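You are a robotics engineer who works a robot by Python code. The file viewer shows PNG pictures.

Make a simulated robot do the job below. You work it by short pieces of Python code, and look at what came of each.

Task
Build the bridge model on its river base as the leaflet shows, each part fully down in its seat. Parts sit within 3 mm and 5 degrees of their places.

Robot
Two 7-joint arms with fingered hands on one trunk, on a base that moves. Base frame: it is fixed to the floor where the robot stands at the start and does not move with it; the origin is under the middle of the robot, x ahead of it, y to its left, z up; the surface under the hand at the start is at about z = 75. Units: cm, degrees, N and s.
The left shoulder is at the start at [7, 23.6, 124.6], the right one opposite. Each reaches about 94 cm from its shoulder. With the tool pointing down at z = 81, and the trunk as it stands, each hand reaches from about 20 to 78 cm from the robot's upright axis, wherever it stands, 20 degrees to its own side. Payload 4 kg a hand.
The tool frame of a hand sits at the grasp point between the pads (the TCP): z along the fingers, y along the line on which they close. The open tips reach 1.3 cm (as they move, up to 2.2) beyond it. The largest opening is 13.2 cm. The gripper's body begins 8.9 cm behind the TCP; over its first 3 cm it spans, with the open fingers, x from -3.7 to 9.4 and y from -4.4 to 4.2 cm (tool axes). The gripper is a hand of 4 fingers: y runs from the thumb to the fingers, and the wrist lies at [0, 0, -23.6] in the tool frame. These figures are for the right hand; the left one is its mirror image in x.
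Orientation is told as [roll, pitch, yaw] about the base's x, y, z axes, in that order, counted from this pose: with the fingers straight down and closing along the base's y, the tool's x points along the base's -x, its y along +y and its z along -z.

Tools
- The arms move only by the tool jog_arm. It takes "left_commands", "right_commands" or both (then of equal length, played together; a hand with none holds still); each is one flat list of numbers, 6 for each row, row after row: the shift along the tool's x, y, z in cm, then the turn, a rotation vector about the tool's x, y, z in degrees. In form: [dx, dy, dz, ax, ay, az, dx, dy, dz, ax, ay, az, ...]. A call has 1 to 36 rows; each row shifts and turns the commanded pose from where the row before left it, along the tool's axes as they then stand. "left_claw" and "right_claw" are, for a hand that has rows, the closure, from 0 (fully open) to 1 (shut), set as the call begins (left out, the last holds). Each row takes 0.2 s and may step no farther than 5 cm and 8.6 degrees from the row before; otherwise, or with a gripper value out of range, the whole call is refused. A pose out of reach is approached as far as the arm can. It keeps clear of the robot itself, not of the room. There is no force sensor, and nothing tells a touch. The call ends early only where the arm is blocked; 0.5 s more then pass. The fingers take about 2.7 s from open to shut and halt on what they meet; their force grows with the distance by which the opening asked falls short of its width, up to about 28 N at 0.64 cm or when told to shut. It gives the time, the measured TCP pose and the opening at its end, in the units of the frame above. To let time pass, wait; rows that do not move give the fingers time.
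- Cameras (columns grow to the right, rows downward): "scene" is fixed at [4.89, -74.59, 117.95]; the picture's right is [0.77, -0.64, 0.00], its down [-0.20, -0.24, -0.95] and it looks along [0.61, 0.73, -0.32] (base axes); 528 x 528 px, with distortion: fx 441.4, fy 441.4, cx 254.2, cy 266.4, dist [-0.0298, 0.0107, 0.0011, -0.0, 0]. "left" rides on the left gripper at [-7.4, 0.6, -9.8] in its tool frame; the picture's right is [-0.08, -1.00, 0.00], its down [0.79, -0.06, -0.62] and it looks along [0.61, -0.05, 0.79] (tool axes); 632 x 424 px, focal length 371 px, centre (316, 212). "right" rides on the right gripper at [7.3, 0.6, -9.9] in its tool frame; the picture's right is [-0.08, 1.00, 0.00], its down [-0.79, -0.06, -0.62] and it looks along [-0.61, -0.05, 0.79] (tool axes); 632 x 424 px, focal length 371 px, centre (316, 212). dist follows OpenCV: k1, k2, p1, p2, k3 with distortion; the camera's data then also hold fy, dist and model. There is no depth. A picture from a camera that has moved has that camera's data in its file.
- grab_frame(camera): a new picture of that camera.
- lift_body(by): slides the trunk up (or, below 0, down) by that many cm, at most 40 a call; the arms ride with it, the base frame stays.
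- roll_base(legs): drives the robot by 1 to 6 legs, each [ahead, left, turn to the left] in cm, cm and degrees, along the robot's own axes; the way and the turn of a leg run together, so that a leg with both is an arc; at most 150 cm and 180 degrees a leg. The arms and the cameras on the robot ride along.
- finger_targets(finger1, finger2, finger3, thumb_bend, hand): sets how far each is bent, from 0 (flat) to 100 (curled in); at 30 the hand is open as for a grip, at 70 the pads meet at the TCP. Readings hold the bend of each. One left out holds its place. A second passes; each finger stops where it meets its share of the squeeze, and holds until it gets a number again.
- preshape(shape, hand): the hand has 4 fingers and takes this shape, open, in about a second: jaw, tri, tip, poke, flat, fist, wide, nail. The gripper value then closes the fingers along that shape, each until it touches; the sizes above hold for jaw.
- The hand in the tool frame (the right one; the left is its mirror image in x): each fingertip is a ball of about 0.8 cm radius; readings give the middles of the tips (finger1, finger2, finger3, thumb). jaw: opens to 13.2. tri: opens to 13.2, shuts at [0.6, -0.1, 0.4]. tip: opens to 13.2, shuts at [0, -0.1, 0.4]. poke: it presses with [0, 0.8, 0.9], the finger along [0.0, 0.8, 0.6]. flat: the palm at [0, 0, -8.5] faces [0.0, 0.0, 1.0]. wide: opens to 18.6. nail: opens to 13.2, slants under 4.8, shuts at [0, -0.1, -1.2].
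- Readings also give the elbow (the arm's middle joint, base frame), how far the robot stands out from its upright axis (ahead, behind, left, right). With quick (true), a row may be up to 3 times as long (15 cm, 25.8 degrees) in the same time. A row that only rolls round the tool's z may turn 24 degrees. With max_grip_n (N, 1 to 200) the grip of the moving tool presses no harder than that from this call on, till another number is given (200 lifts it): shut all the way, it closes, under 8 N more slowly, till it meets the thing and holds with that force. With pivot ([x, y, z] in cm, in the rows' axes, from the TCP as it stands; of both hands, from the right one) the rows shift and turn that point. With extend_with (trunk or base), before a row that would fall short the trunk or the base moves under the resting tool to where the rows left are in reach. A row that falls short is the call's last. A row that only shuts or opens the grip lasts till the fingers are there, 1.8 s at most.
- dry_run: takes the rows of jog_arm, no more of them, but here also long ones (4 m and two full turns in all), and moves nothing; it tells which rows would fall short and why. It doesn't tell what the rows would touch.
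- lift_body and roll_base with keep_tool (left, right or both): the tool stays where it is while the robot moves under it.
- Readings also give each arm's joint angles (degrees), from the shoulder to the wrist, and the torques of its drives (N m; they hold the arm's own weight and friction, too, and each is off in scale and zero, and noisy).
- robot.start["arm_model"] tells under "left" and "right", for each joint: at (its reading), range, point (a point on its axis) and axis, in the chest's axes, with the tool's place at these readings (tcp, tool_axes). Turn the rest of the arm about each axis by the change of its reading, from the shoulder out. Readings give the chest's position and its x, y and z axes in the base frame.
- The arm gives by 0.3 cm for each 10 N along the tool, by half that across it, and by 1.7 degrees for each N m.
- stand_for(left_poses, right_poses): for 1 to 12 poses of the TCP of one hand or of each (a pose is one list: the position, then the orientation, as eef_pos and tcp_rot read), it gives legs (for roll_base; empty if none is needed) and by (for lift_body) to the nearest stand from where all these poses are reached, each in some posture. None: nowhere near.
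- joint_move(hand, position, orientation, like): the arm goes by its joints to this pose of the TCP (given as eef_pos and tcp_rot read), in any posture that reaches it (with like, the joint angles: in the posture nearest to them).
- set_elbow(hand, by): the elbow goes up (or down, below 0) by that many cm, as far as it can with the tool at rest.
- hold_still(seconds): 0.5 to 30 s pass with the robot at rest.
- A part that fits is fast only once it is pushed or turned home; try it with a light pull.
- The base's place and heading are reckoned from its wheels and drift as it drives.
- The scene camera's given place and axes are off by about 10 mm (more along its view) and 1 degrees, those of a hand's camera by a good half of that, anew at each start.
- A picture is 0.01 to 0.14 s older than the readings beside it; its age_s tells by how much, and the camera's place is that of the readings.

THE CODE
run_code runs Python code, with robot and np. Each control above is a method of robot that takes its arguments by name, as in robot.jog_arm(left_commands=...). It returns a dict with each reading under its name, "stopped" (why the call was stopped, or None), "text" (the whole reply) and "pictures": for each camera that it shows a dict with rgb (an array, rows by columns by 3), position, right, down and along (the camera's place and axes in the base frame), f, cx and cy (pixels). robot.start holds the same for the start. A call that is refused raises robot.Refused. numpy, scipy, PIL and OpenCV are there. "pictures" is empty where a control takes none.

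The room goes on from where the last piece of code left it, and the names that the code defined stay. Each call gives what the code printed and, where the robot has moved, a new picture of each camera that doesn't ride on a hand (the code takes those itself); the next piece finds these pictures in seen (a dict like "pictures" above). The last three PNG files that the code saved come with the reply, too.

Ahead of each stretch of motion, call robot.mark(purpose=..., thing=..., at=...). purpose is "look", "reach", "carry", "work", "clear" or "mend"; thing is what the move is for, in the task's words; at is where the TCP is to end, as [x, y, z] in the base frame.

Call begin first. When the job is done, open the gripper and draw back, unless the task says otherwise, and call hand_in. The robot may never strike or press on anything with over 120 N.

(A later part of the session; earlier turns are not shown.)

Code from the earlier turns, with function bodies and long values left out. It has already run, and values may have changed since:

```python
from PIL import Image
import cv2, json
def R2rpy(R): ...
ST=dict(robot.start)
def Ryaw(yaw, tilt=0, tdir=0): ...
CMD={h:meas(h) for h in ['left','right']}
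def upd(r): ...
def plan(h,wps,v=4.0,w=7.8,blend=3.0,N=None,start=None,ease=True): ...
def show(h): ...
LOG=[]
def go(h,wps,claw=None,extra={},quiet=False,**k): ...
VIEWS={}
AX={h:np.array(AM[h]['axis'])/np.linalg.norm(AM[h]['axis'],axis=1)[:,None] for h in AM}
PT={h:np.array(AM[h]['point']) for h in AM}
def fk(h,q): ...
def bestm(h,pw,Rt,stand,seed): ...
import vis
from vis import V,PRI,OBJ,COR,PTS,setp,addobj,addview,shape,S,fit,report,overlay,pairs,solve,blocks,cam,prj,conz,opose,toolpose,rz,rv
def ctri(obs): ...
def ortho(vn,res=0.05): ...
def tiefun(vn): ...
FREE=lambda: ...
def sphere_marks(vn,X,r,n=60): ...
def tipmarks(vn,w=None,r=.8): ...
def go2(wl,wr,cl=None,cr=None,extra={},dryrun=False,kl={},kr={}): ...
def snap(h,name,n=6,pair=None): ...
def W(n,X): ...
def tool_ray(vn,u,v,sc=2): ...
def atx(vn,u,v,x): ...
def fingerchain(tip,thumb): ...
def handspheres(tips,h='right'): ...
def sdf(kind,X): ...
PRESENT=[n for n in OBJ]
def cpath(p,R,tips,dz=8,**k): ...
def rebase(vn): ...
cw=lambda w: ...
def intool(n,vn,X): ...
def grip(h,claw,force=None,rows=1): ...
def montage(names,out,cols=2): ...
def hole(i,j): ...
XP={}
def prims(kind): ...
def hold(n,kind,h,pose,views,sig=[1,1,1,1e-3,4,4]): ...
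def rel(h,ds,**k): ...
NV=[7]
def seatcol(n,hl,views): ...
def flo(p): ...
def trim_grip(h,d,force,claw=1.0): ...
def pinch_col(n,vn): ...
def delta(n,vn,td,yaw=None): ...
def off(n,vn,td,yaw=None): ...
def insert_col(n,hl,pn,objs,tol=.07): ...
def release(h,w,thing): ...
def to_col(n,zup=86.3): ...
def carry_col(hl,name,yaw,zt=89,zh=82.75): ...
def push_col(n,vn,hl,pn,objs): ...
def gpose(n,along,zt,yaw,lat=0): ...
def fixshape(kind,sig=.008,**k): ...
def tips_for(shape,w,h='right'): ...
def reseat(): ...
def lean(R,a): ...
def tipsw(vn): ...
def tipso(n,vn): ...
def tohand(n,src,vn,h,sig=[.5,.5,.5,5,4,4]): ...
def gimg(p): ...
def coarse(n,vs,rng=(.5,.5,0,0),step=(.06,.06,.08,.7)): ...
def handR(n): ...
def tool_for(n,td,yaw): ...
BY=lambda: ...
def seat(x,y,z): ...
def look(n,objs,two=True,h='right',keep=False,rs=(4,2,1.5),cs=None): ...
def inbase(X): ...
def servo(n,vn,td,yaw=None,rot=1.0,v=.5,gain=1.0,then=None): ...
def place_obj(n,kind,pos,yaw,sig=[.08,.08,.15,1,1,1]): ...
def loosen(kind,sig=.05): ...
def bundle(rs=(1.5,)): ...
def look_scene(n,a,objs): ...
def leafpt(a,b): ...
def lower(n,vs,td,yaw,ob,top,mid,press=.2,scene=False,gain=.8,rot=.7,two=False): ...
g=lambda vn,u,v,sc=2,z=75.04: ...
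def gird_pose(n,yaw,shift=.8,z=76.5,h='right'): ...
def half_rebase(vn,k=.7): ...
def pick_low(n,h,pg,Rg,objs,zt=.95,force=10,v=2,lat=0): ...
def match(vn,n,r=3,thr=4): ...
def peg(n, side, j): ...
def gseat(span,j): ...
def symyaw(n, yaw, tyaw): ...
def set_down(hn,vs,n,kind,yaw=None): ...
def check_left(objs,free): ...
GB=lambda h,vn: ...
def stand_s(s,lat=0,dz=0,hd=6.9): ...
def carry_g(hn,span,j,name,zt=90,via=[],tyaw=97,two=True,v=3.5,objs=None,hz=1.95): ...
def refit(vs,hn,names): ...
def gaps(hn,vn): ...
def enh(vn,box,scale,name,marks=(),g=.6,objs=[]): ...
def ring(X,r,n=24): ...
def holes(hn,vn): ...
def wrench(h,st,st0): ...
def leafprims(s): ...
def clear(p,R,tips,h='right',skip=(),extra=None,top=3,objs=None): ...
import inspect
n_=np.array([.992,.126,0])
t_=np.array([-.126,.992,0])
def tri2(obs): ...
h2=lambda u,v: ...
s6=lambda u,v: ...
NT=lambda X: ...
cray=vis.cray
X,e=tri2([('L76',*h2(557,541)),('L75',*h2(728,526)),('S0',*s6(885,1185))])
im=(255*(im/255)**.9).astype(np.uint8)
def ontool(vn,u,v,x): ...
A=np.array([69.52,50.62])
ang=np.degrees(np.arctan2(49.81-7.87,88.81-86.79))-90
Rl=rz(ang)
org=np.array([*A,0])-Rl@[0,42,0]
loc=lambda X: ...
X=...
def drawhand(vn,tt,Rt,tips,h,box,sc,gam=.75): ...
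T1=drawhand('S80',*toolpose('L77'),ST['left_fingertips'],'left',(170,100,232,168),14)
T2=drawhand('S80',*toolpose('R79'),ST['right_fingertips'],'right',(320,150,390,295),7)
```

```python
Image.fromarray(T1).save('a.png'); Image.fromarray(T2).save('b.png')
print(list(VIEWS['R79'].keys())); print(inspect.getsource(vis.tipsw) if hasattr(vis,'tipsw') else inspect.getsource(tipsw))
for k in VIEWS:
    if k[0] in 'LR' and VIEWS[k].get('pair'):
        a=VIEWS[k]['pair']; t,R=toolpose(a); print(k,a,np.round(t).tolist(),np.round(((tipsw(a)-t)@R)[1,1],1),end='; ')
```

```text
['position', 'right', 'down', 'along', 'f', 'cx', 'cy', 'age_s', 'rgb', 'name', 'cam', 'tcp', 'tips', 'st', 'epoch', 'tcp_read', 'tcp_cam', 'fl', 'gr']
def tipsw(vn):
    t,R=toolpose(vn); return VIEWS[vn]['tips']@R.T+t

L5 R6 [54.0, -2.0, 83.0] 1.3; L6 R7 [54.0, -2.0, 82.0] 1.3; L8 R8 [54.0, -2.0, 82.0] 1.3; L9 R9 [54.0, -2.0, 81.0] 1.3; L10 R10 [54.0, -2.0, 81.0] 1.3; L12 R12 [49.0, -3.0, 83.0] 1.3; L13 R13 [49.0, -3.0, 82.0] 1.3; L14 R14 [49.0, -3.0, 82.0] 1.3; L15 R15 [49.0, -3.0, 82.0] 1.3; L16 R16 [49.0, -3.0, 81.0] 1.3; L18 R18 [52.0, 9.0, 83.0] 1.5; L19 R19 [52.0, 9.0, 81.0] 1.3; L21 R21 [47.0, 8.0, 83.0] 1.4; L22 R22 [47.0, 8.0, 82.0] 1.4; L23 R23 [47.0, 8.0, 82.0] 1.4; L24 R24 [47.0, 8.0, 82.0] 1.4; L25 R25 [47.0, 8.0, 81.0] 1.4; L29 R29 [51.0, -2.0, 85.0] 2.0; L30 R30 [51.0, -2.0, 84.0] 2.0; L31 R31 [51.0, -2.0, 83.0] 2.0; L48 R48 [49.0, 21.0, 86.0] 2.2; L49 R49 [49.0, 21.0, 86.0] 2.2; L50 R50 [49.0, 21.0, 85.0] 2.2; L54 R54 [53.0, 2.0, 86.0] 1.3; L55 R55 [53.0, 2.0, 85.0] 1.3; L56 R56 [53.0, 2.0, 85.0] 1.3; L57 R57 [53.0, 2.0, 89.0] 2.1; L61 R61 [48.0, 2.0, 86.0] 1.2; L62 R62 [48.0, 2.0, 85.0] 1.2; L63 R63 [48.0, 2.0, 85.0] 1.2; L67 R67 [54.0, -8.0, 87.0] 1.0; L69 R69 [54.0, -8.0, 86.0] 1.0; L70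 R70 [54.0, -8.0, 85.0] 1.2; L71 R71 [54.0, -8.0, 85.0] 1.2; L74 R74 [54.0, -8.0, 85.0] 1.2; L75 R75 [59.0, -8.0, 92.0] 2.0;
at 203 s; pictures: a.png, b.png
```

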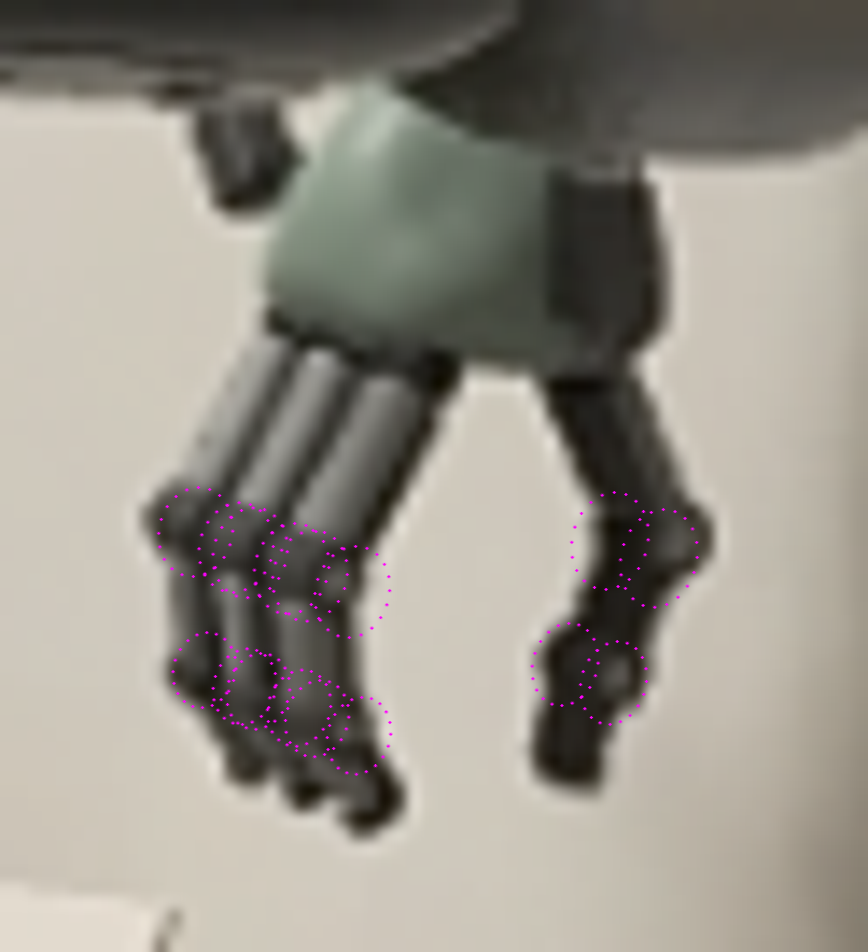

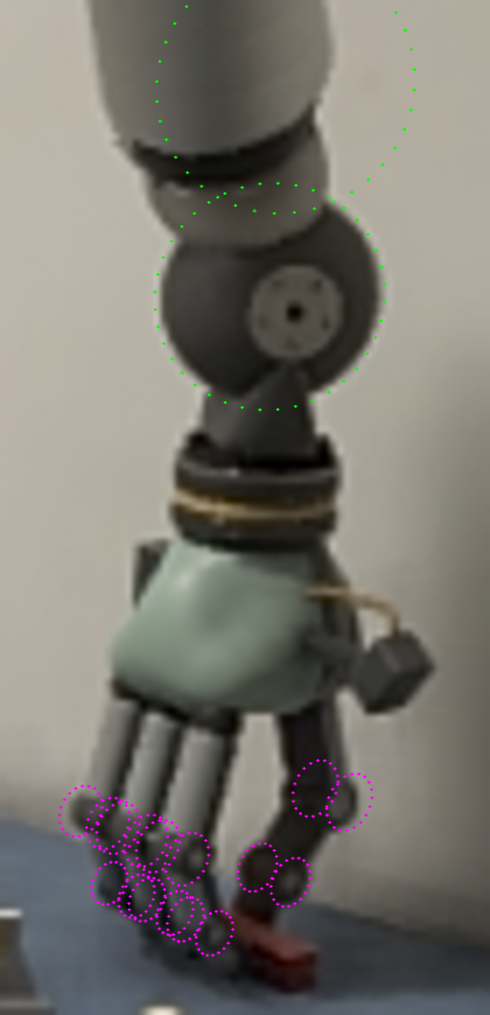

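```python
_fc0=fingerchain
def fingerchain(tip,thumb):
    ch=_fc0(tip,thumb); y=abs(tip[1]); b=np.interp(y,[1.4,2.5,3.6,5,7.5],[0,.25,.42 if thumb else .36,.45 if thumb else .4,.1]); s=-1 if thumb else 1
    ch[1]=ch[1]+[0,s*b,0]; ch[2]=ch[2]+[0,s*b*.5,0]; return ch
def handspheres(tips,h='right'):
    C=[];Rr=[];m=1 if h=='right' else -1
    for i,tip in enumerate(tips):
        th=i==3; ch=fingerchain(tip,th); r=.95 if th else .82
        for j in range(3):
            for s in np.linspace(0,1,7): C.append(ch[j]+(ch[j+1]-ch[j])*s);Rr.append(r+(.12 if j==0 else 0) if not(j==0 and s>.9) else r)
        for j,kr in((1,1.13 if th else 1.0),(2,.97 if th else .86)):
            for sx in(-1,1):
                for a in np.linspace(0,2*np.pi,12,endpoint=False): C.append(ch[j]+[sx*(r-.05),(kr-.1)*np.cos(a),(kr-.1)*np.sin(a)]);Rr.append(.1)
    C+=[[0,0,-12],[0,0,-18],[0,0,-23.6],[7.8*m,.6,-10.6],[5*m,.6,-11]];Rr+=[4.6,3.3,4.0,2.1,1.2]
    return np.array(C,float),np.array(Rr)
def leafprims(width=42.1,struts=(8.35,33.6)):
    P=[('box',np.array([0,0,0.]),np.array([19.35,width,.32]),'')]
    for z in np.arange(0,26.4,.4):
        x=z/26.4*14.95; P.append(('box',np.array([x-.05,0,z]),np.array([x+.5,width,z+.4]),''))
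        xs=18.2-.284*z
        if xs>x+.5:
            for y in struts: P.append(('box',np.array([x,y-.2,z]),np.array([xs,y+.2,z+.4]),''))
    return P
LP=leafprims(); XP['leafl']=lambda s:LP
V['o_leaflet'][:]=[org[0],org[1],0,ang,0,0]; PRI['o_leaflet'][0][:]=V['o_leaflet']
P3=lambda n,t,z:n_/np.linalg.norm(n_)**2*n+t_/np.linalg.norm(t_)**2*t+[0,0,z]
o2=P3(82.3,52.3,0); addobj('leaflet2','leafl',[o2[0],o2[1],0,7.3,0,0],[]); PRESENT.append('leaflet2')
w0=P3(102.5,0,0); V['o_wall'][:2]=w0[:2]; V['o_wall'][3]=7.24; PRI['o_wall'][0][:]=V['o_wall']
def armclear(h,q,stand=None,objs=('leaflet','leaflet2','wall')):
    dx,dy,hd,dz=stand or (28.0,3.33,7.0,0); p,R,pts,axs=fk(h,q); Rb=rz(hd); Wd=lambda X:(np.array(X)+[.75,0,0])@Rb.T+[dx,dy,124.5+dz]
    P=Wd(pts); w6=Wd(p-23.6*R[:,2]); 
    # point on axis 5 nearest to the wrist centre
    a5=Rb@axs[4]; w5=P[4]+a5*((w6-P[4])@a5); a4=Rb@axs[3]; el=P[3]+a4*((w5-P[3])@a4)
    C=[w6,(w6+w5)/2,w5]+[w5+(el-w5)*s for s in np.linspace(.1,1,10)]; Rr=np.array([4.0,3.7,4.6]+list(np.linspace(4.3,5.8,10))); C=np.array(C); out={}
    for n in objs:
        t,Ro=opose(n); d=sdf(OBJ[n]['kind'],(C-t)@Ro)-Rr; out[n]=(round(float(d.min()),1),int(d.argmin()))
    return out,np.round(w5,1),np.round(el,1)
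print(armclear('left',ST['left_joint angles']),ST['left_elbow']); print(armclear('right',ST['right_joint angles']),ST['right_elbow'])
print([np.round(AX['left'][i],2) for i in range(7)],np.round(PT['left'],1))
R6=Ryaw(-82.5); pg6=P3(95.6,32.65,76.78); print(pg6)
for nm,p in [('entry',P3(95.2,42.5,100)),('e2',P3(95.2,42.5,94)),('e3',P3(95.2,42,88)),('mid',P3(95.4,37,85)),('hover',P3(95.6,32.65,81.5)),('low',pg6)]:
    m,q=bestm('left',p,R6,(28,3.33,7,0),[100,20,-130,50,-60,-20,110]); print(nm,clear(p,R6,tips_for('jaw',7.3,'left'),'left',top=4),round(m,1),np.round(q) if q is not None else None,armclear('left',q) if q is not None else '')
```

```text
({'leaflet': (24.9, 0), 'leaflet2': (31.4, 0), 'wall': (6.3, 0)}, array([ 85.7,  38.8, 136.3]), array([ 58.4,  44.4, 140.6])) [58.49, 45.0, 141.03]
({'leaflet': (15.5, 2), 'leaflet2': (67.2, 2), 'wall': (4.2, 0)}, array([ 94.1,  -7.2, 108. ]), array([ 72.8, -20.5, 120.8])) [72.76, -20.3, 120.78]
[array([ 0., -1.,  0.]), array([-0.42,  0.  ,  0.91]), array([-0.77, -0.53, -0.36]), array([ 0.27,  0.24, -0.93]), array([-0.86, -0.38, -0.35]), array([-0.41,  0.91, -0.  ]), array([-0.01,  0.  ,  1.  ])] [[ 6.6 16.3  0. ]
 [ 6.6 23.6  0. ]
 [14.6 29.1  3.8]
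 [35.1 39.5 12.4]
 [50.1 15.6 10.7]
 [52.6 16.8  3.3]
 [52.6 16.8 -2.2]]
[90.73 44.44 76.78]
entry [('wall', 0.7), ('leaflet', 2.42), ('leaflet2', 6.99), ('g6', 22.21)] 7.4 [ 110.   29. -136.   45.  -77.   37.  104.] ({'leaflet': (19.0, 0), 'leaflet2': (20.3, 0), 'wall': (3.3, 0)}, array([ 88.6,  49.4, 129.9]), array([ 60.8,  46. , 133.1]))
e2 [('wall', 0.7), ('leaflet', 2.19), ('leaflet2', 6.37), ('g6', 16.26)] 12.2 [ 104.   30. -135.   47.  -70.   34.  108.] ({'leaflet': (13.3, 0), 'leaflet2': (15.0, 0), 'wall': (3.3, 0)}, array([ 88.3,  49.8, 124.1]), array([ 60.9,  46.9, 130.3]))
e3 [('wall', 0.7), ('leaflet', 1.24), ('leaflet2', 5.75), ('g6', 10.27)] 16.5 [  97.   30. -130.   44.  -67.   30.  108.] ({'leaflet': (7.7, 0), 'leaflet2': (10.6, 0), 'wall': (3.3, 0)}, array([ 88.5,  49.8, 118.5]), array([ 61.5,  46.8, 126.3]))
mid [('wall', 0.5), ('leaflet', 2.0), ('g6', 7.06), ('table', 8.59)] 18.3 [  94.   28. -126.   47.  -66.   25.  114.] ({'leaflet': (4.9, 0), 'leaflet2': (13.0, 0), 'wall': (3.1, 0)}, array([ 89. ,  45.5, 115.7]), array([ 62.4,  45.5, 124.9]))
hover [('wall', 0.3), ('leaflet', 0.85), ('g6', 3.37), ('table', 5.09)] 20.4 [  90.   24. -124.   47.  -64.   23.  118.] ({'leaflet': (3.3, 0), 'leaflet2': (16.1, 0), 'wall': (2.9, 0)}, array([ 89.7,  41.6, 112.4]), array([ 63.5,  43.4, 122.7]))
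low [('leaflet', 0.11), ('g6', 0.18), ('wall', 0.3), ('table', 0.37)] 25.2 [ 47.  11.  10.  42. -56. -90.  41.] ({'leaflet': (-4.6, 2), 'leaflet2': (11.1, 2), 'wall': (2.9, 0)}, array([ 84.2,  48.8, 100.4]), array([ 58.2,  38.2, 103.6]))
at 203 s; pictures: none, as the robot has not moved
```

```python
def pathclear(h,wps,tips,skip=(),**k):
    rows,end=plan(h,wps,**k); p,R=CMD[h]; best={}
    for i,r in enumerate(rows):
        for s in (.5,1):
            pp=p+R@r[:3]*s; RR=R@rv(r[3:]*s)
            for n,d in clear(pp,RR,tips,h,skip=skip,top=5):
                if d<best.get(n,(99,))[0]: best[n]=(d,i)
        p,R=pp,RR
    return len(rows),sorted(best.items(),key=lambda kv:kv[1])[:5]
print(CMD['left'][0]@n_,CMD['left'][0]@t_,toolpose('L77')[0]-CMD['left'][0])
half_rebase('L77',1.0)
wl=[(P3(91.3,38.5,106.2),Ryaw(30),0),(P3(91.6,40.2,105.6),Ryaw(-20),0),(P3(94.9,42.5,103.5),R6,0)]
wr=[([CMD['right'][0][0],CMD['right'][0][1],80],None,1.5),([90,-9,86],Ryaw(84),4),([72,-9,89],Ryaw(97))]
print(pathclear('left',wl,tips_for('jaw',7.3,'left'),w=8.2)); print(pathclear('right',wr,tips_for('jaw',1.2,'right')))
go2(wl,wr,dryrun=True,kl=dict(w=8.2))
wl2=[(P3(95.15,42.5,97),R6,1),(P3(95.15,42.3,88.5),None,3),(P3(95.35,32.65,83.5),None,1.5),(P3(95.4,32.65,81.5),None)]
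c0=CMD['left']; CMD['left']=(P3(94.9,42.5,103.5),R6); print(pathclear('left',wl2,tips_for('jaw',7.3,'left'),v=2.5)); CMD['left']=c0
print(robot.dry_run(left_commands=plan('left',wl+wl2+[(pg6,None)],v=15,w=24)[0].ravel().tolist())['text'])
```

```text
92.848 36.591 [ 0.04 -0.05  0.08]
(23, [('wall', (1.0, 21)), ('leaflet', (1.68, 19)), ('leaflet2', (6.35, 18)), ('g6', (25.68, 22)), ('table', (27.09, 22))])
(9, [('table', (1.05, 0)), ('wall', (1.69, 0)), ('dM', (3.95, 0)), ('dR', (11.03, 0)), ('AR', (11.84, 8))])
23 left hand would fall short: row 15, 16, 17, 18, 19, 20, 21, 22 (row 15: joint 3, 7 at its end (1 is at the shoulder); short by 0.4 cm and 8.0 degrees; another posture of the arm reaches the last pose; with extend_with the robot looks for a place from which the rows are in reach)
left fingertips at the last pose, as now bent (base frame): [[92.6, 52.4, 103.0], [92.3, 54.6, 103.0], [92.0, 56.9, 103.0], [85.1, 53.7, 103.1]]
right fingertips at the last pose, as now bent (base frame): [[71.0, -11.4, 88.5], [70.7, -9.1, 88.5], [70.4, -6.8, 88.4], [73.4, -8.8, 88.6]]
(13, [('wall', (0.5, 12)), ('leaflet', (0.66, 7)), ('g6', (3.31, 12)), ('table', (5.09, 12)), ('leaflet2', (5.66, 5))])
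left hand would fall short: row 6, 7, 8, 9, 10, 11 (row 6: joint 3, 7 at its end (1 is at the shoulder); short by 1.2 cm and 19.0 degrees; another posture of the arm reaches the last pose; with extend_with the robot looks for a place from which the rows are in reach)
left fingertips at the last pose, as now bent (base frame): [[94.6, 42.7, 76.3], [94.3, 45.0, 76.3], [94.0, 47.3, 76.3], [87.1, 44.0, 76.3]]
at 203 s; pictures: scene
```

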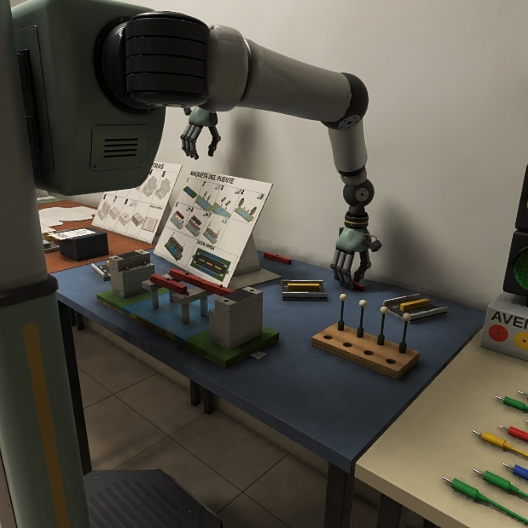

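```python
wl=[(P3(93.2,38.5,106.2),Ryaw(155),0),(P3(93.8,40.6,105.5),Ryaw(215),0),(P3(94.9,42.5,103.5),R6,0)]
wl2=[(P3(95.15,42.5,97),R6,1),(P3(95.15,42.5,87.5),None,2.5),(P3(95.35,33.2,83.5),None,1),(P3(95.4,32.75,81.5),None)]
print(pathclear('left',wl,tips_for('jaw',7.3,'left'),w=8.2))
go2(wl,wr,dryrun=True,kl=dict(w=8.2))
c0=CMD['left']; CMD['left']=(P3(94.9,42.5,103.5),R6); print(pathclear('left',wl2,tips_for('jaw',7.3,'left'),v=2.5)); CMD['left']=c0
print(robot.dry_run(left_commands=plan('left',wl+wl2+[(pg6,None)],v=5,w=12)[0].ravel().tolist())['text'])
```

```text
(24, [('wall', (0.7, 20)), ('leaflet', (2.94, 23)), ('leaflet2', (7.04, 23)), ('g6', (25.68, 23)), ('table', (27.09, 23))])
24 every row is in reach
left fingertips at the last pose, as now bent (base frame): [[92.6, 52.4, 103.0], [92.3, 54.7, 103.0], [92.0, 56.9, 103.0], [85.1, 53.7, 103.1]]
right fingertips at the last pose, as now bent (base frame): [[71.0, -11.4, 88.5], [70.7, -9.1, 88.5], [70.4, -6.8, 88.4], [73.4, -8.8, 88.6]]
(13, [('wall', (0.5, 12)), ('leaflet', (0.92, 12)), ('g6', (3.32, 12)), ('table', (5.09, 12)), ('leaflet2', (5.47, 5))])
every row is in reach
left fingertips at the last pose, as now bent (base frame): [[94.6, 42.7, 76.3], [94.3, 45.0, 76.3], [94.0, 47.3, 76.3], [87.1, 44.0, 76.4]]
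at 203 s; pictures: scene
```

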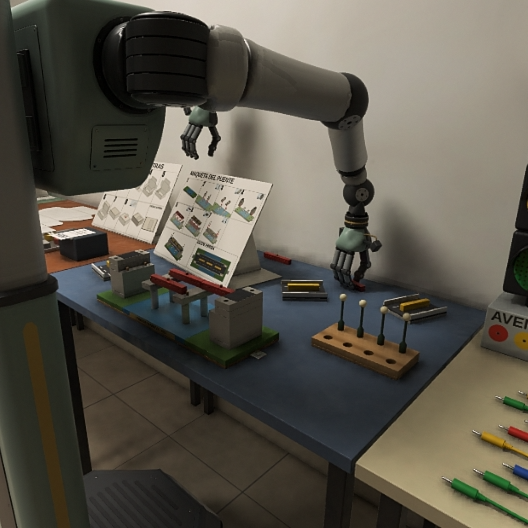

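```python
wl=[(P3(93.0,38.5,106.2),Ryaw(155),0),(P3(93.3,40.6,105.6),Ryaw(215),0),(P3(94.6,42.5,103.8),R6,0)]
print(pathclear('left',wl,tips_for('jaw',7.3,'left'),w=8.2))
robot.mark(purpose="reach",thing="fifth girder (behind the leaflet)",at=flo(pg6))
go2(wl,wr,cl=cw(7.3),kl=dict(w=8.2))
print(ST['left_fingertips'],ST['left_bend'],NT(np.array(ST['left_eef_pos'])),ST['chest position'])
NV[0]+=1; snap('left','L81',8); overlay('L81','a.png',None,2,objs=[],marks=[np.array([P3(102.5,t,75.04) for t in range(30,120,3)]),np.array([P3(82.3+s*.55,52.3,75+s) for s in range(27)]),np.array([P3(n,52.3,75.3) for n in range(83,102)])])
```

```text
(24, [('wall', (1.05, 21)), ('leaflet', (3.06, 23)), ('leaflet2', (7.04, 23)), ('g6', (25.98, 23)), ('table', (27.39, 23))])
left pos [ 88.71  54.23 103.83] rot [  0.1   0.2 -82.5] w 7.25 | err [0.22 0.15 0.03] [ 0.21 -0.07 -0.  ] q [ 115.   29. -137.   47.  -80.   39.  103.] elb [ 59.  46. 136.] t 208.6
right pos [72.02 -8.99 89.03] rot [ 0.   0.4 96.6] w 0.89 | err [0.02 0.01 0.03] [-0.4  -0.05 -0.4 ] q [ 104.   39. -116.  124.  -71.   -0.   -7.] elb [ 68. -35. 130.] t 208.6
[[-2.27, 4.37, 0.55], [0.03, 4.45, 0.43], [2.32, 4.36, 0.43], [0.05, -4.59, 0.3]] [48.0, 48.0, 48.0, 48.0] [ 94.83  42.62 103.83] [28.78, 3.64, 124.41]
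at 209 s; pictures: scene, a.png
```

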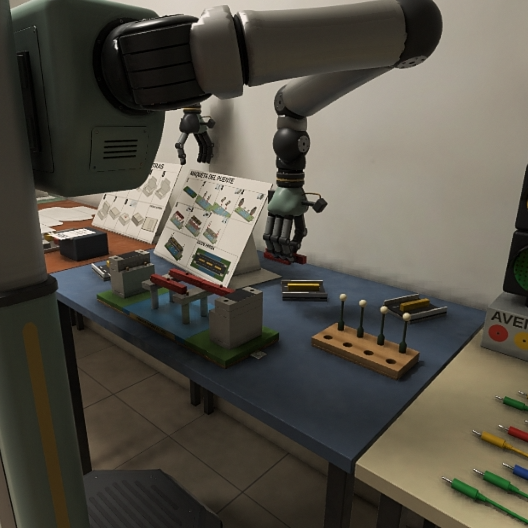

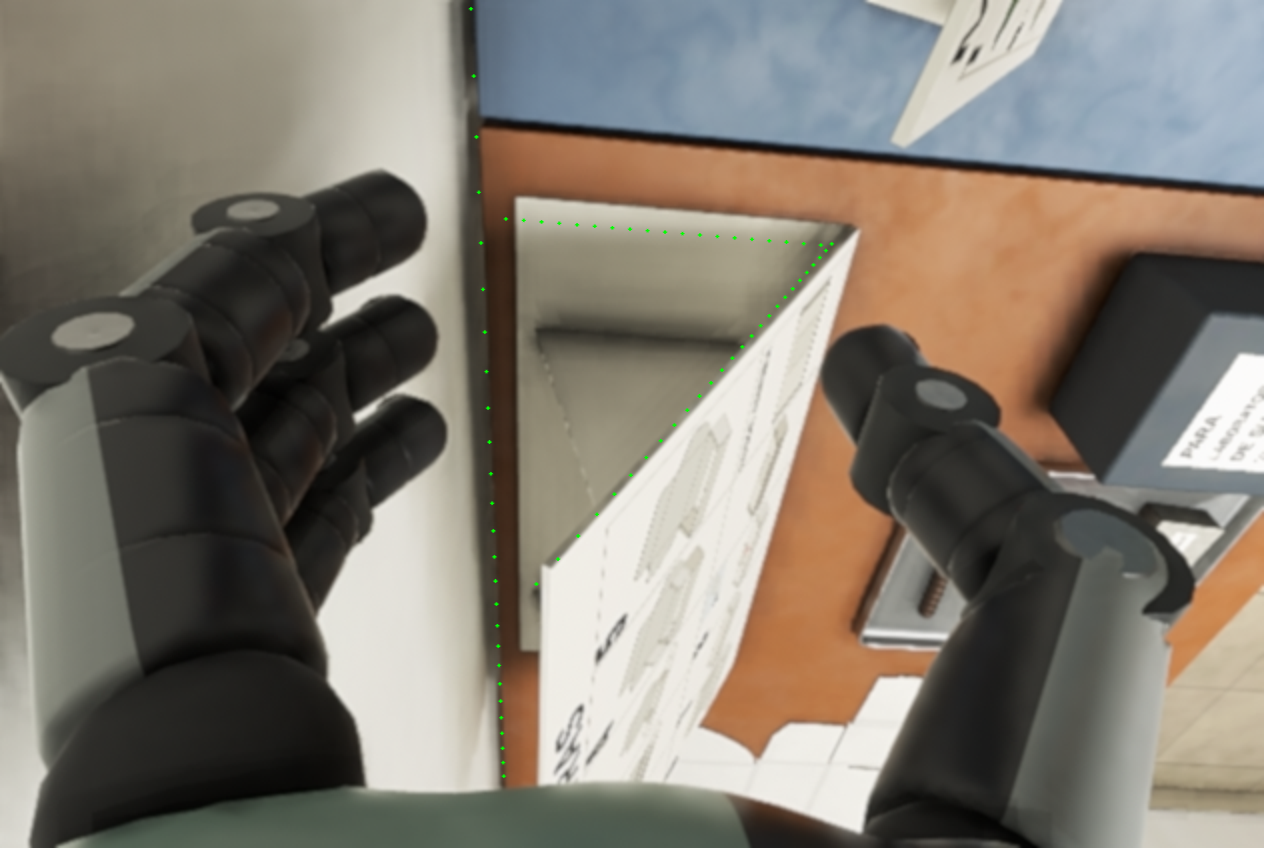

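```python
o2=P3(81.3,51.0,0); V['o_leaflet2'][:2]=o2[:2]; PRI['o_leaflet2'][0][:2]=o2[:2]
half_rebase('L81',1.0); print(NT(CMD['left'][0]))
wl2=[(P3(95.0,42.6,97),R6,1),(P3(95.0,42.6,87.5),None,2.5),(P3(95.2,33.3,83.7),None,1),(P3(95.25,32.85,81.5),None)]
print(pathclear('left',wl2,np.array(ST['left_fingertips']),v=2.5))
go('left',wl2,v=2.5)
print(NT(np.array(ST['left_eef_pos'])),armclear('left',ST['left_joint angles']),ST['chest position'],ST['left_fingertips'])
vl=look(None,['g6'],two=False,h='left'); print(NT(toolpose(vl[0])[0])); print(tipso('g6',vl[0]))
overlay(vl[0],'a.png',None,2,marks=[np.array([P3(102.5,t,75.04) for t in range(20,90,1)]),np.array([W('leaflet',[19.31,y,.3]) for y in np.arange(28,42.2,.5)])])
```

```text
[ 94.65  42.63 103.86]
(13, [('wall', (0.66, 12)), ('leaflet', (0.89, 8)), ('g6', (3.41, 12)), ('leaflet2', (3.98, 6)), ('table', (5.09, 12))])
left pos [90.52 44.5  81.49] rot [  0.1   0.2 -82.5] w 7.25 | err [ 0.17 -0.09 -0.01] [ 0.21 -0.07 -0.  ] q [  90.   26. -122.   50.  -64.   20.  120.] elb [ 63.  45. 123.] t 211.7
[95.4  32.74 81.49] ({'leaflet': (3.1, 0), 'leaflet2': (15.0, 0), 'wall': (3.5, 0)}, array([ 89.1,  41.7, 113.1]), array([ 63. ,  44.4, 123.3])) [28.79, 3.62, 124.41] [[-2.27, 4.37, 0.55], [0.03, 4.45, 0.43], [2.32, 4.36, 0.43], [0.05, -4.59, 0.3]]
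L81 g6 133/0.18
L81 v [ 0.   -0.03 -0.01 -0.02  0.01 -0.01] tool-cmd [-0.02 -0.14 -0.03] [ 0.26 -0.15  0.05]
[95.22 32.71 81.47]
[[-1.78 -1.24  5.89]
 [ 0.52 -1.32  6.02]
 [ 2.81 -1.24  6.03]
 [ 0.57  7.72  6.12]]
at 212 s; pictures: scene, a.png
```

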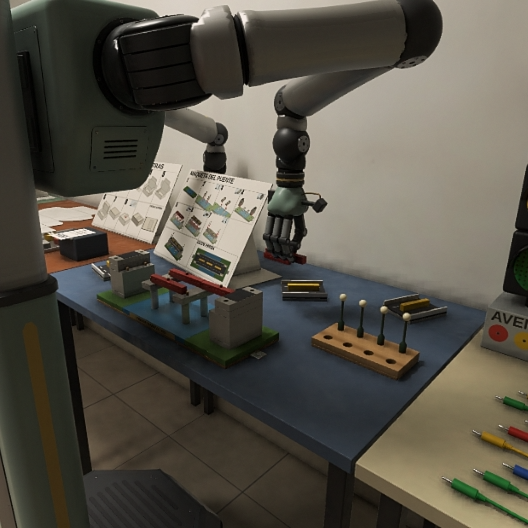

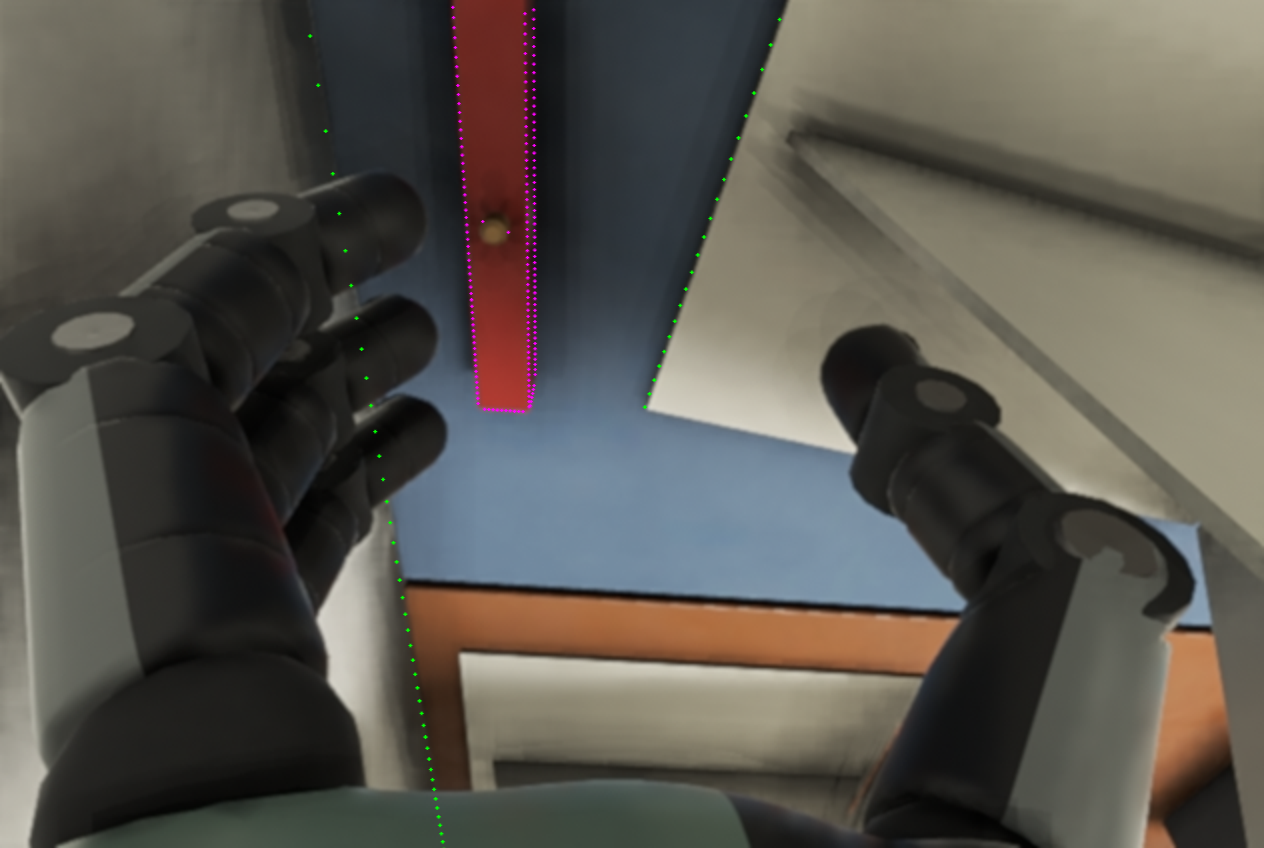

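```python
st0=dict(ST); c=CMD['left'][0]
go('left',[(c+n_*.44+[0,0,-1.6],None,.6),(c+n_*.44+[0,0,-4.7],None)],v=1.0)
print(NT(np.array(ST['left_eef_pos'])),armclear('left',ST['left_joint angles']),ST['left_fingertips'],wrench('left',ST,st0))
vl=look(None,['g6'],two=False,h='left'); print(NT(toolpose(vl[0])[0])); print(tipso('g6',vl[0]))
overlay(vl[0],'a.png',None,2,marks=[np.array([P3(102.5,t,75.04) for t in range(20,90,1)]),np.array([W('leaflet',[19.31,y,.3]) for y in np.arange(28,42.2,.5)])])
```

```text
left pos [90.87 44.48 76.83] rot [  0.1   0.2 -82.5] w 7.25 | err [ 0.08 -0.17  0.03] [ 0.21 -0.07 -0.  ] q [  84.   22. -124.   41.  -61.   22.  117.] elb [ 64.  42. 119.] t 213.9
[95.75 32.67 76.83] ({'leaflet': (2.2, 0), 'leaflet2': (14.5, 0), 'wall': (3.0, 0)}, array([ 89.6,  41.5, 108.4]), array([ 63.8,  42.1, 119.7])) [[-2.27, 4.37, 0.55], [0.03, 4.45, 0.43], [2.32, 4.36, 0.43], [0.05, -4.59, 0.3]] (array([-0.36,  0.47,  1.36]), array([ 1.06,  0.67, -0.16,  0.34, -0.17, -0.14,  0.11]))
L82 g6 175/0.36
L82 v [ 0.1  -0.02 -0.01 -0.02  0.01  0.03] tool-cmd [-0.02 -0.12  0.06] [ 0.25 -0.07  0.05]
[95.66 32.74 76.86]
[[-1.76 -1.68  1.27]
 [ 0.54 -1.77  1.4 ]
 [ 2.83 -1.68  1.41]
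 [ 0.59  7.27  1.51]]
at 214 s; pictures: scene, a.png
```

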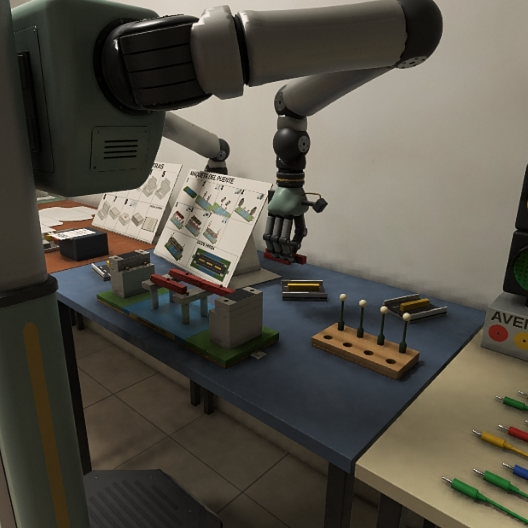

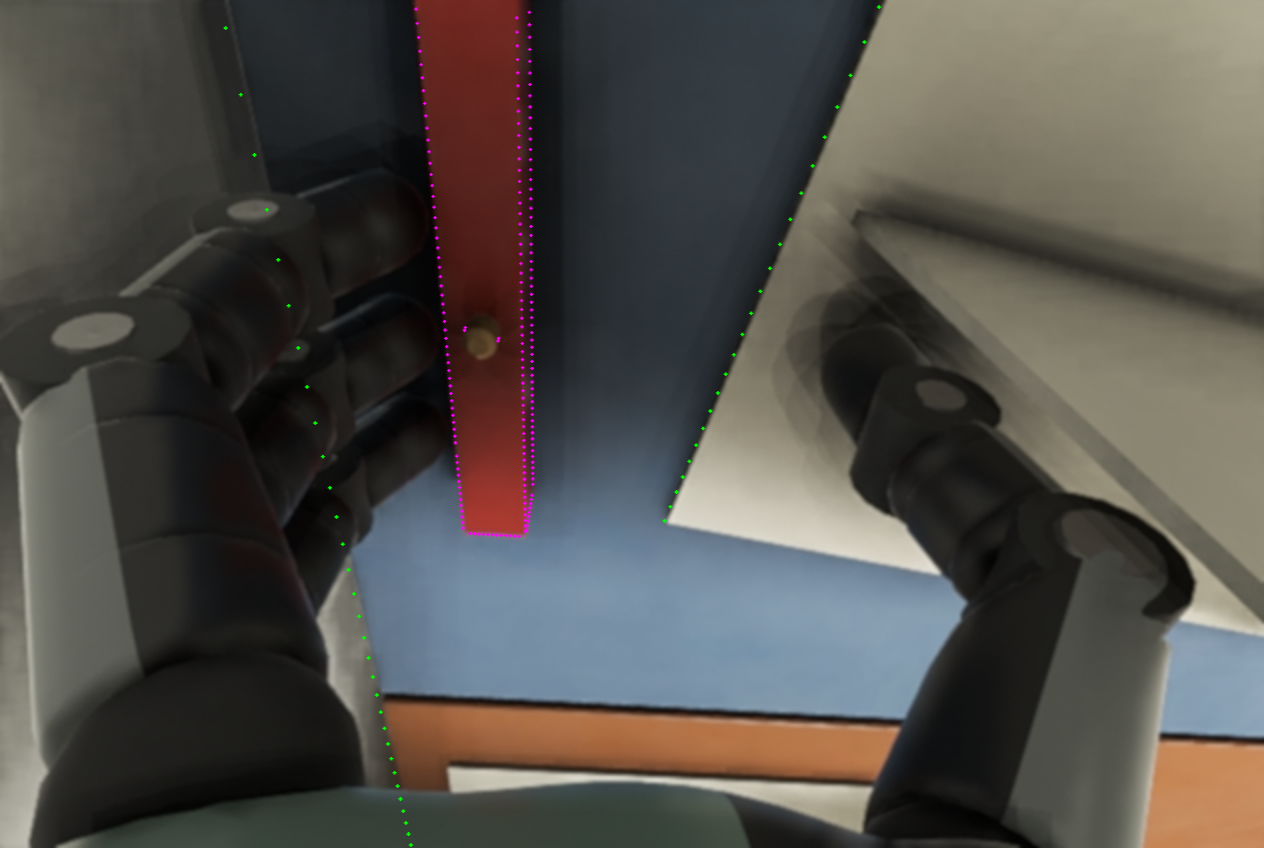

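```python
def close_along(h,ds,force=10):
    R=CMD[h][1]; rows=np.array([[*(R.T@np.array(d,float)),0,0,0] for d in ds])
    CMD[h]=(CMD[h][0]+np.sum(ds,0),R)
    r=upd(robot.jog_arm(**{h+'_commands':rows.ravel().tolist(),h+'_claw':1.0,'max_grip_n':force})); LOG.append(r['text']); show(h); print(r['stopped'],np.array(ST[h+'_fingertips']).tolist(),ST[h+'_bend'])
Z=np.array([0,0,1.])
close_along('left',[-.12*Z,-.03*Z,n_*.08,n_*.15-.04*Z,n_*.15-.08*Z,n_*.07-.06*Z,0*Z,0*Z])
NV[0]+=1; vn='L%d'%NV[0]; snap('left',vn,8); V['v_'+vn][:]=V['v_'+vl[0]]*.5; vs6=[vn]
tohand('h_g6','g6',vn,'left',sig=[.5,.5,.08,5,8,1.5]); OBJ['h_g6']['views']=vs6
V['o_h_g6'][1]=0; PRI['o_h_g6'][0][1]=0
coarse('h_g6',vs6,(.3,.6,0,2.1)); fit(pairs(vs6,['h_g6']),['o_h_g6'],rs=(3,2,1.5)); print(V['o_h_g6'],vis.COV['o_h_g6']); report(pairs(vs6,['h_g6'])); print(tipso('h_g6',vn))
overlay(vn,'a.png',(100,0,500,330),3)
```

```text
left pos [91.31 44.61 76.76] rot [ -0.3  -0.1 -82.3] w 2.53 | err [ 0.07 -0.09  0.29] [-0.14  0.28  0.2 ] q [  84.   20. -125.   36.  -61.   25.  116.] elb [ 64.  41. 119.] t 216.0
None [[-2.29, 1.75, 0.56], [-0.01, 1.78, 0.5], [2.26, 1.8, 0.5], [0.06, -2.69, 0.37]] [64.0, 64.0, 64.0, 60.0]
in hand from table [   0.55    2.27   -1.58 -179.9     0.16    0.12]
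[   0.48   -0.45   -1.57 -179.58   -0.31   -0.  ] [0.03 0.02 0.06 0.11 0.84 0.5 ]
L83 h_g6 156/0.20
[[-1.83 -2.18  1.02]
 [ 0.45 -2.23  1.08]
 [ 2.72 -2.26  1.08]
 [ 0.56  2.24  1.19]]
at 216 s; pictures: scene, a.png
```

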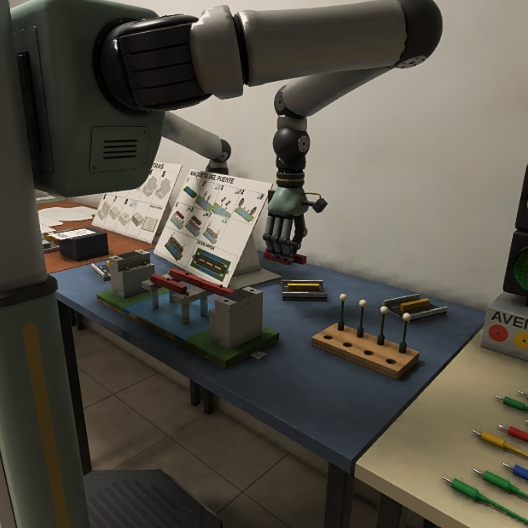

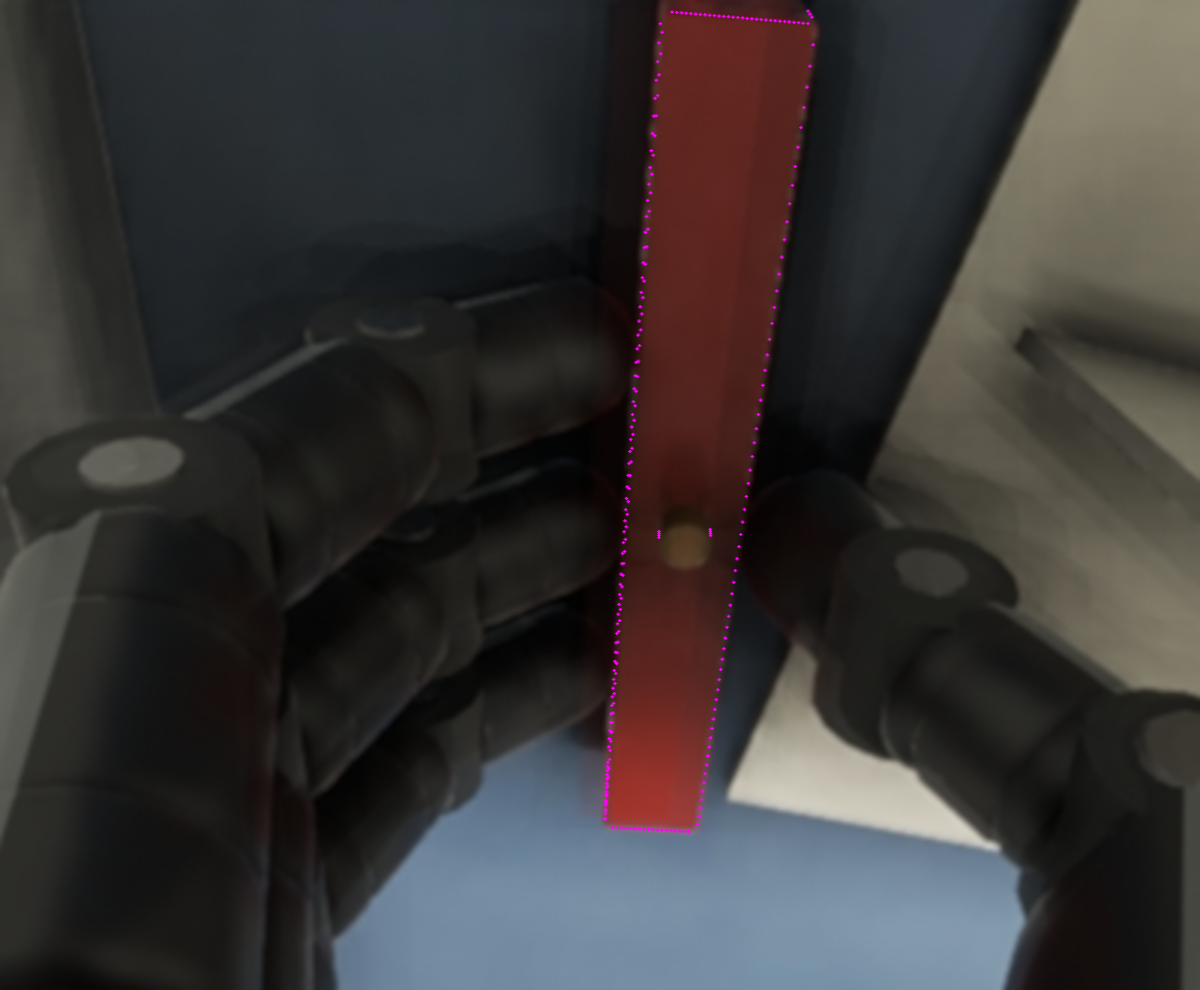

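```python
NV[0]+=1; vn='L%d'%NV[0]; p=snap('left',vn,8); V['v_'+vn][:]=V['v_'+vl[0]]*.5; vs6=[vn]; s=p['st']
print({k:s[k] for k in s if k.startswith('left') or k=='clock'}); print(np.array(s['left_eef_pos'])-CMD['left'][0],toolpose(vn)[0]-CMD['left'][0]); print(wrench('left',s,st0))
OBJ['h_g6']['views']=vs6; V['o_h_g6'][1]=0; PRI['o_h_g6'][0][1]=0
coarse('h_g6',vs6,(.3,.6,0,2.1)); fit(pairs(vs6,['h_g6']),['o_h_g6'],rs=(3,2,1.5)); print(V['o_h_g6'],vis.COV['o_h_g6']); report(pairs(vs6,['h_g6'])); print(tipso('h_g6',vn)); print(opose('h_g6',vn)[0])
overlay(vn,'a.png',(100,0,500,330),3)
```

```text
{'clock': 216.0, 'left_eef_pos': [91.31, 44.61, 76.76], 'left_tcp_rot': [-0.3, -0.1, -82.3], 'left_width': 2.53, 'left_shape': 'jaw', 'left_bend': [64.0, 64.0, 64.0, 60.0], 'left_fingertips': [[-2.29, 1.75, 0.56], [-0.01, 1.78, 0.5], [2.26, 1.8, 0.5], [0.06, -2.69, 0.37]], 'left_joint angles': [83.5, 19.6, -125.0, 36.3, -60.8, 25.1, 116.0], 'left_joint torques': [31.35, 0.76, 3.3, -4.54, 0.7, -0.44, -0.07], 'left_elbow': [63.93, 41.1, 118.77], "left joints allow a turn about the tool's z of": [300.0, -80.0]}
[ 0.07 -0.09  0.29] [-0.05 -0.08  0.15]
(array([ 2.38,  1.08, -4.87]), array([-1.52,  0.6 , -1.09,  0.05,  0.57, -0.38,  0.09]))
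[   0.48   -0.45   -1.56 -179.57   -0.48   -0.01] [0.03 0.02 0.06 0.1  0.79 0.47]
L84 h_g6 162/0.21
[[-1.83 -2.18  1.02]
 [ 0.45 -2.23  1.08]
 [ 2.72 -2.26  1.08]
 [ 0.56  2.24  1.18]]
[90.8  44.08 75.06]
at 216 s; pictures: a.png
```

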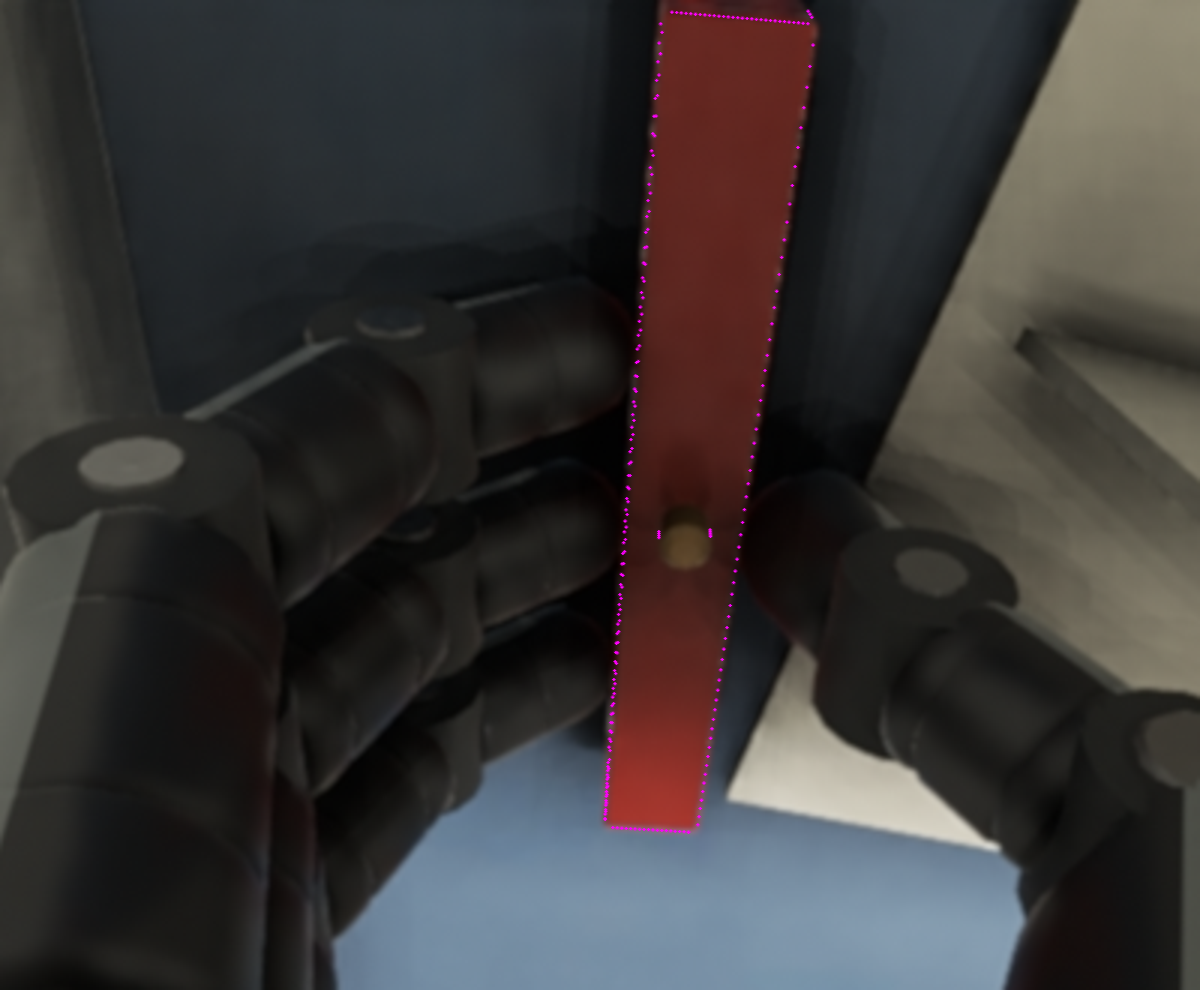

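```python
r=robot.grab_frame(camera='left'); print([k for k in r]); print(r['text'][:600])
if 'left_fingertips' not in r:
    r=upd(robot.hold_still(seconds=.5))
else: upd(r)
show('left'); print(ST['left_fingertips'],ST['left_bend']); print(wrench('left',ST,st0))
```

```text
['stopped', 'text', 'taken', 'pictures']
taken
left pos [91.36 44.57 76.54] rot [ -0.1  -0.3 -82.4] w 0.87 | err [ 0.12 -0.13  0.07] [-0.31  0.06  0.1 ] q [  83.   20. -125.   37.  -60.   24.  116.] elb [ 64.  41. 119.] t 217.0
[[-2.38, 0.92, 0.51], [0.01, 0.76, 0.53], [2.33, 0.81, 0.53], [0.07, -1.87, 0.4]] [69.0, 70.0, 70.0, 65.0]
(array([0.16, 0.9 , 0.29]), array([ 0.61,  0.94, -0.9 , -0.2 , -0.03, -0.17,  0.09]))
at 217 s; pictures: scene
```

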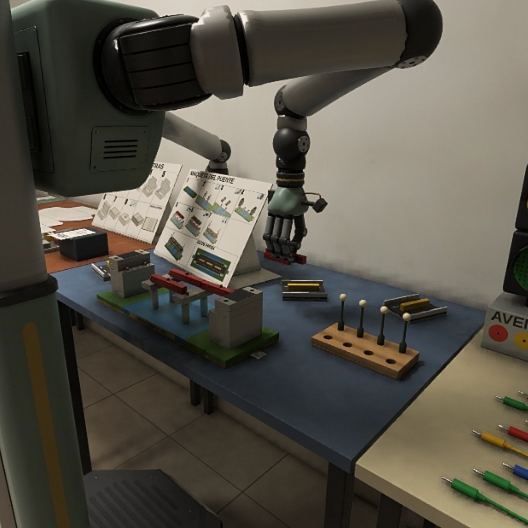

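```python
NV[0]+=1; vn='L%d'%NV[0]; p=snap('left',vn,8); V['v_'+vn][:]=V['v_'+vl[0]]*.5; vs6=[vn]; OBJ['h_g6']['views']=vs6
fit(pairs(vs6,['h_g6']),['o_h_g6'],rs=(2,1.5)); print(V['o_h_g6'],tipso('h_g6',vn),opose('h_g6',vn)[0]); PRESENT.remove('g6')
half_rebase(vn); c=CMD['left'][0]; print(NT(c))
sdL,syL=gseat('L',-1); syL=symyaw('h_g6',syL,97); ptL,RtL=tool_for('h_g6',sdL,syL); print(ptL,R2rpy(RtL))
for dz in (11,13,15): print(dz,[(round(float(m),1),np.round(q).tolist()) for m,q in [bestm('left',ptL+[0,0,z],RtL,(28.0,3.33,7.0,dz),[100,35,-120,120,-65,0,0]) for z in (0,5)]])
w=[(c+[0,0,1.5],None,0),(P3(96.15,32.7,84),None,2),(P3(96.0,25.5,91),None)]
tp=np.array(ST['left_fingertips']); print(pathclear('left',w,tp,v=2.5)); print(cpath(P3(96.0,25.5,91),CMD['left'][1],tp,dz=14,h='left'))
robot.mark(purpose="carry",thing="fifth girder",at=flo(ptL))
go('left',[w[0]],v=1.0,quiet=True)
go('left',w[1:],v=3)
print(NT(np.array(ST['left_eef_pos'])),armclear('left',ST['left_joint angles']))
```

```text
[   0.47   -0.5    -1.48 -180.      0.27    0.05] [[-1.91 -1.42  0.97]
 [ 0.48 -1.26  0.95]
 [ 2.8  -1.31  0.95]
 [ 0.54  1.36  1.09]] [90.79 44.03 75.03]
[96.12 32.76 76.5 ]
peg distance 9.429 [ 6.27 -2.57  6.4 ] [15.7  -2.54  6.41]
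[51.23 13.64 84.68] [-0.27 -0.05 97.44]
11 [(16.8, [79.0, 11.0, -127.0, 127.0, -64.0, -31.0, 23.0]), (9.8, [82.0, 12.0, -119.0, 134.0, -72.0, -27.0, 30.0])]
13 [(18.8, [77.0, 11.0, -128.0, 124.0, -62.0, -33.0, 20.0]), (12.7, [79.0, 13.0, -121.0, 131.0, -71.0, -29.0, 27.0])]
15 [(20.2, [71.0, 14.0, -125.0, 121.0, -64.0, -36.0, 14.0]), (15.3, [81.0, 10.0, -126.0, 129.0, -64.0, -30.0, 25.0])]
(9, [('leaflet', (0.56, 0)), ('table', (0.66, 0)), ('wall', (0.84, 2)), ('leaflet2', (13.93, 2)), ('g4', (14.07, 0))])
[('wall', 0.98), ('leaflet', 1.47), ('table', 14.61)]
left pos [92.16 37.26 90.98] rot [  0.   -0.3 -82.4] w 0.91 | err [ 0.14 -0.13 -0.02] [-0.18 -0.01  0.05] q [  99.   22. -118.   56.  -74.   20.  125.] elb [ 64.  42. 128.] t 219.7
[96.12 25.35 90.98] ({'leaflet': (11.5, 0), 'leaflet2': (25.0, 0), 'wall': (2.8, 0)}, array([ 90.5,  34.8, 122.3]), array([ 63.9,  42.1, 128.3]))
at 220 s; pictures: scene
```

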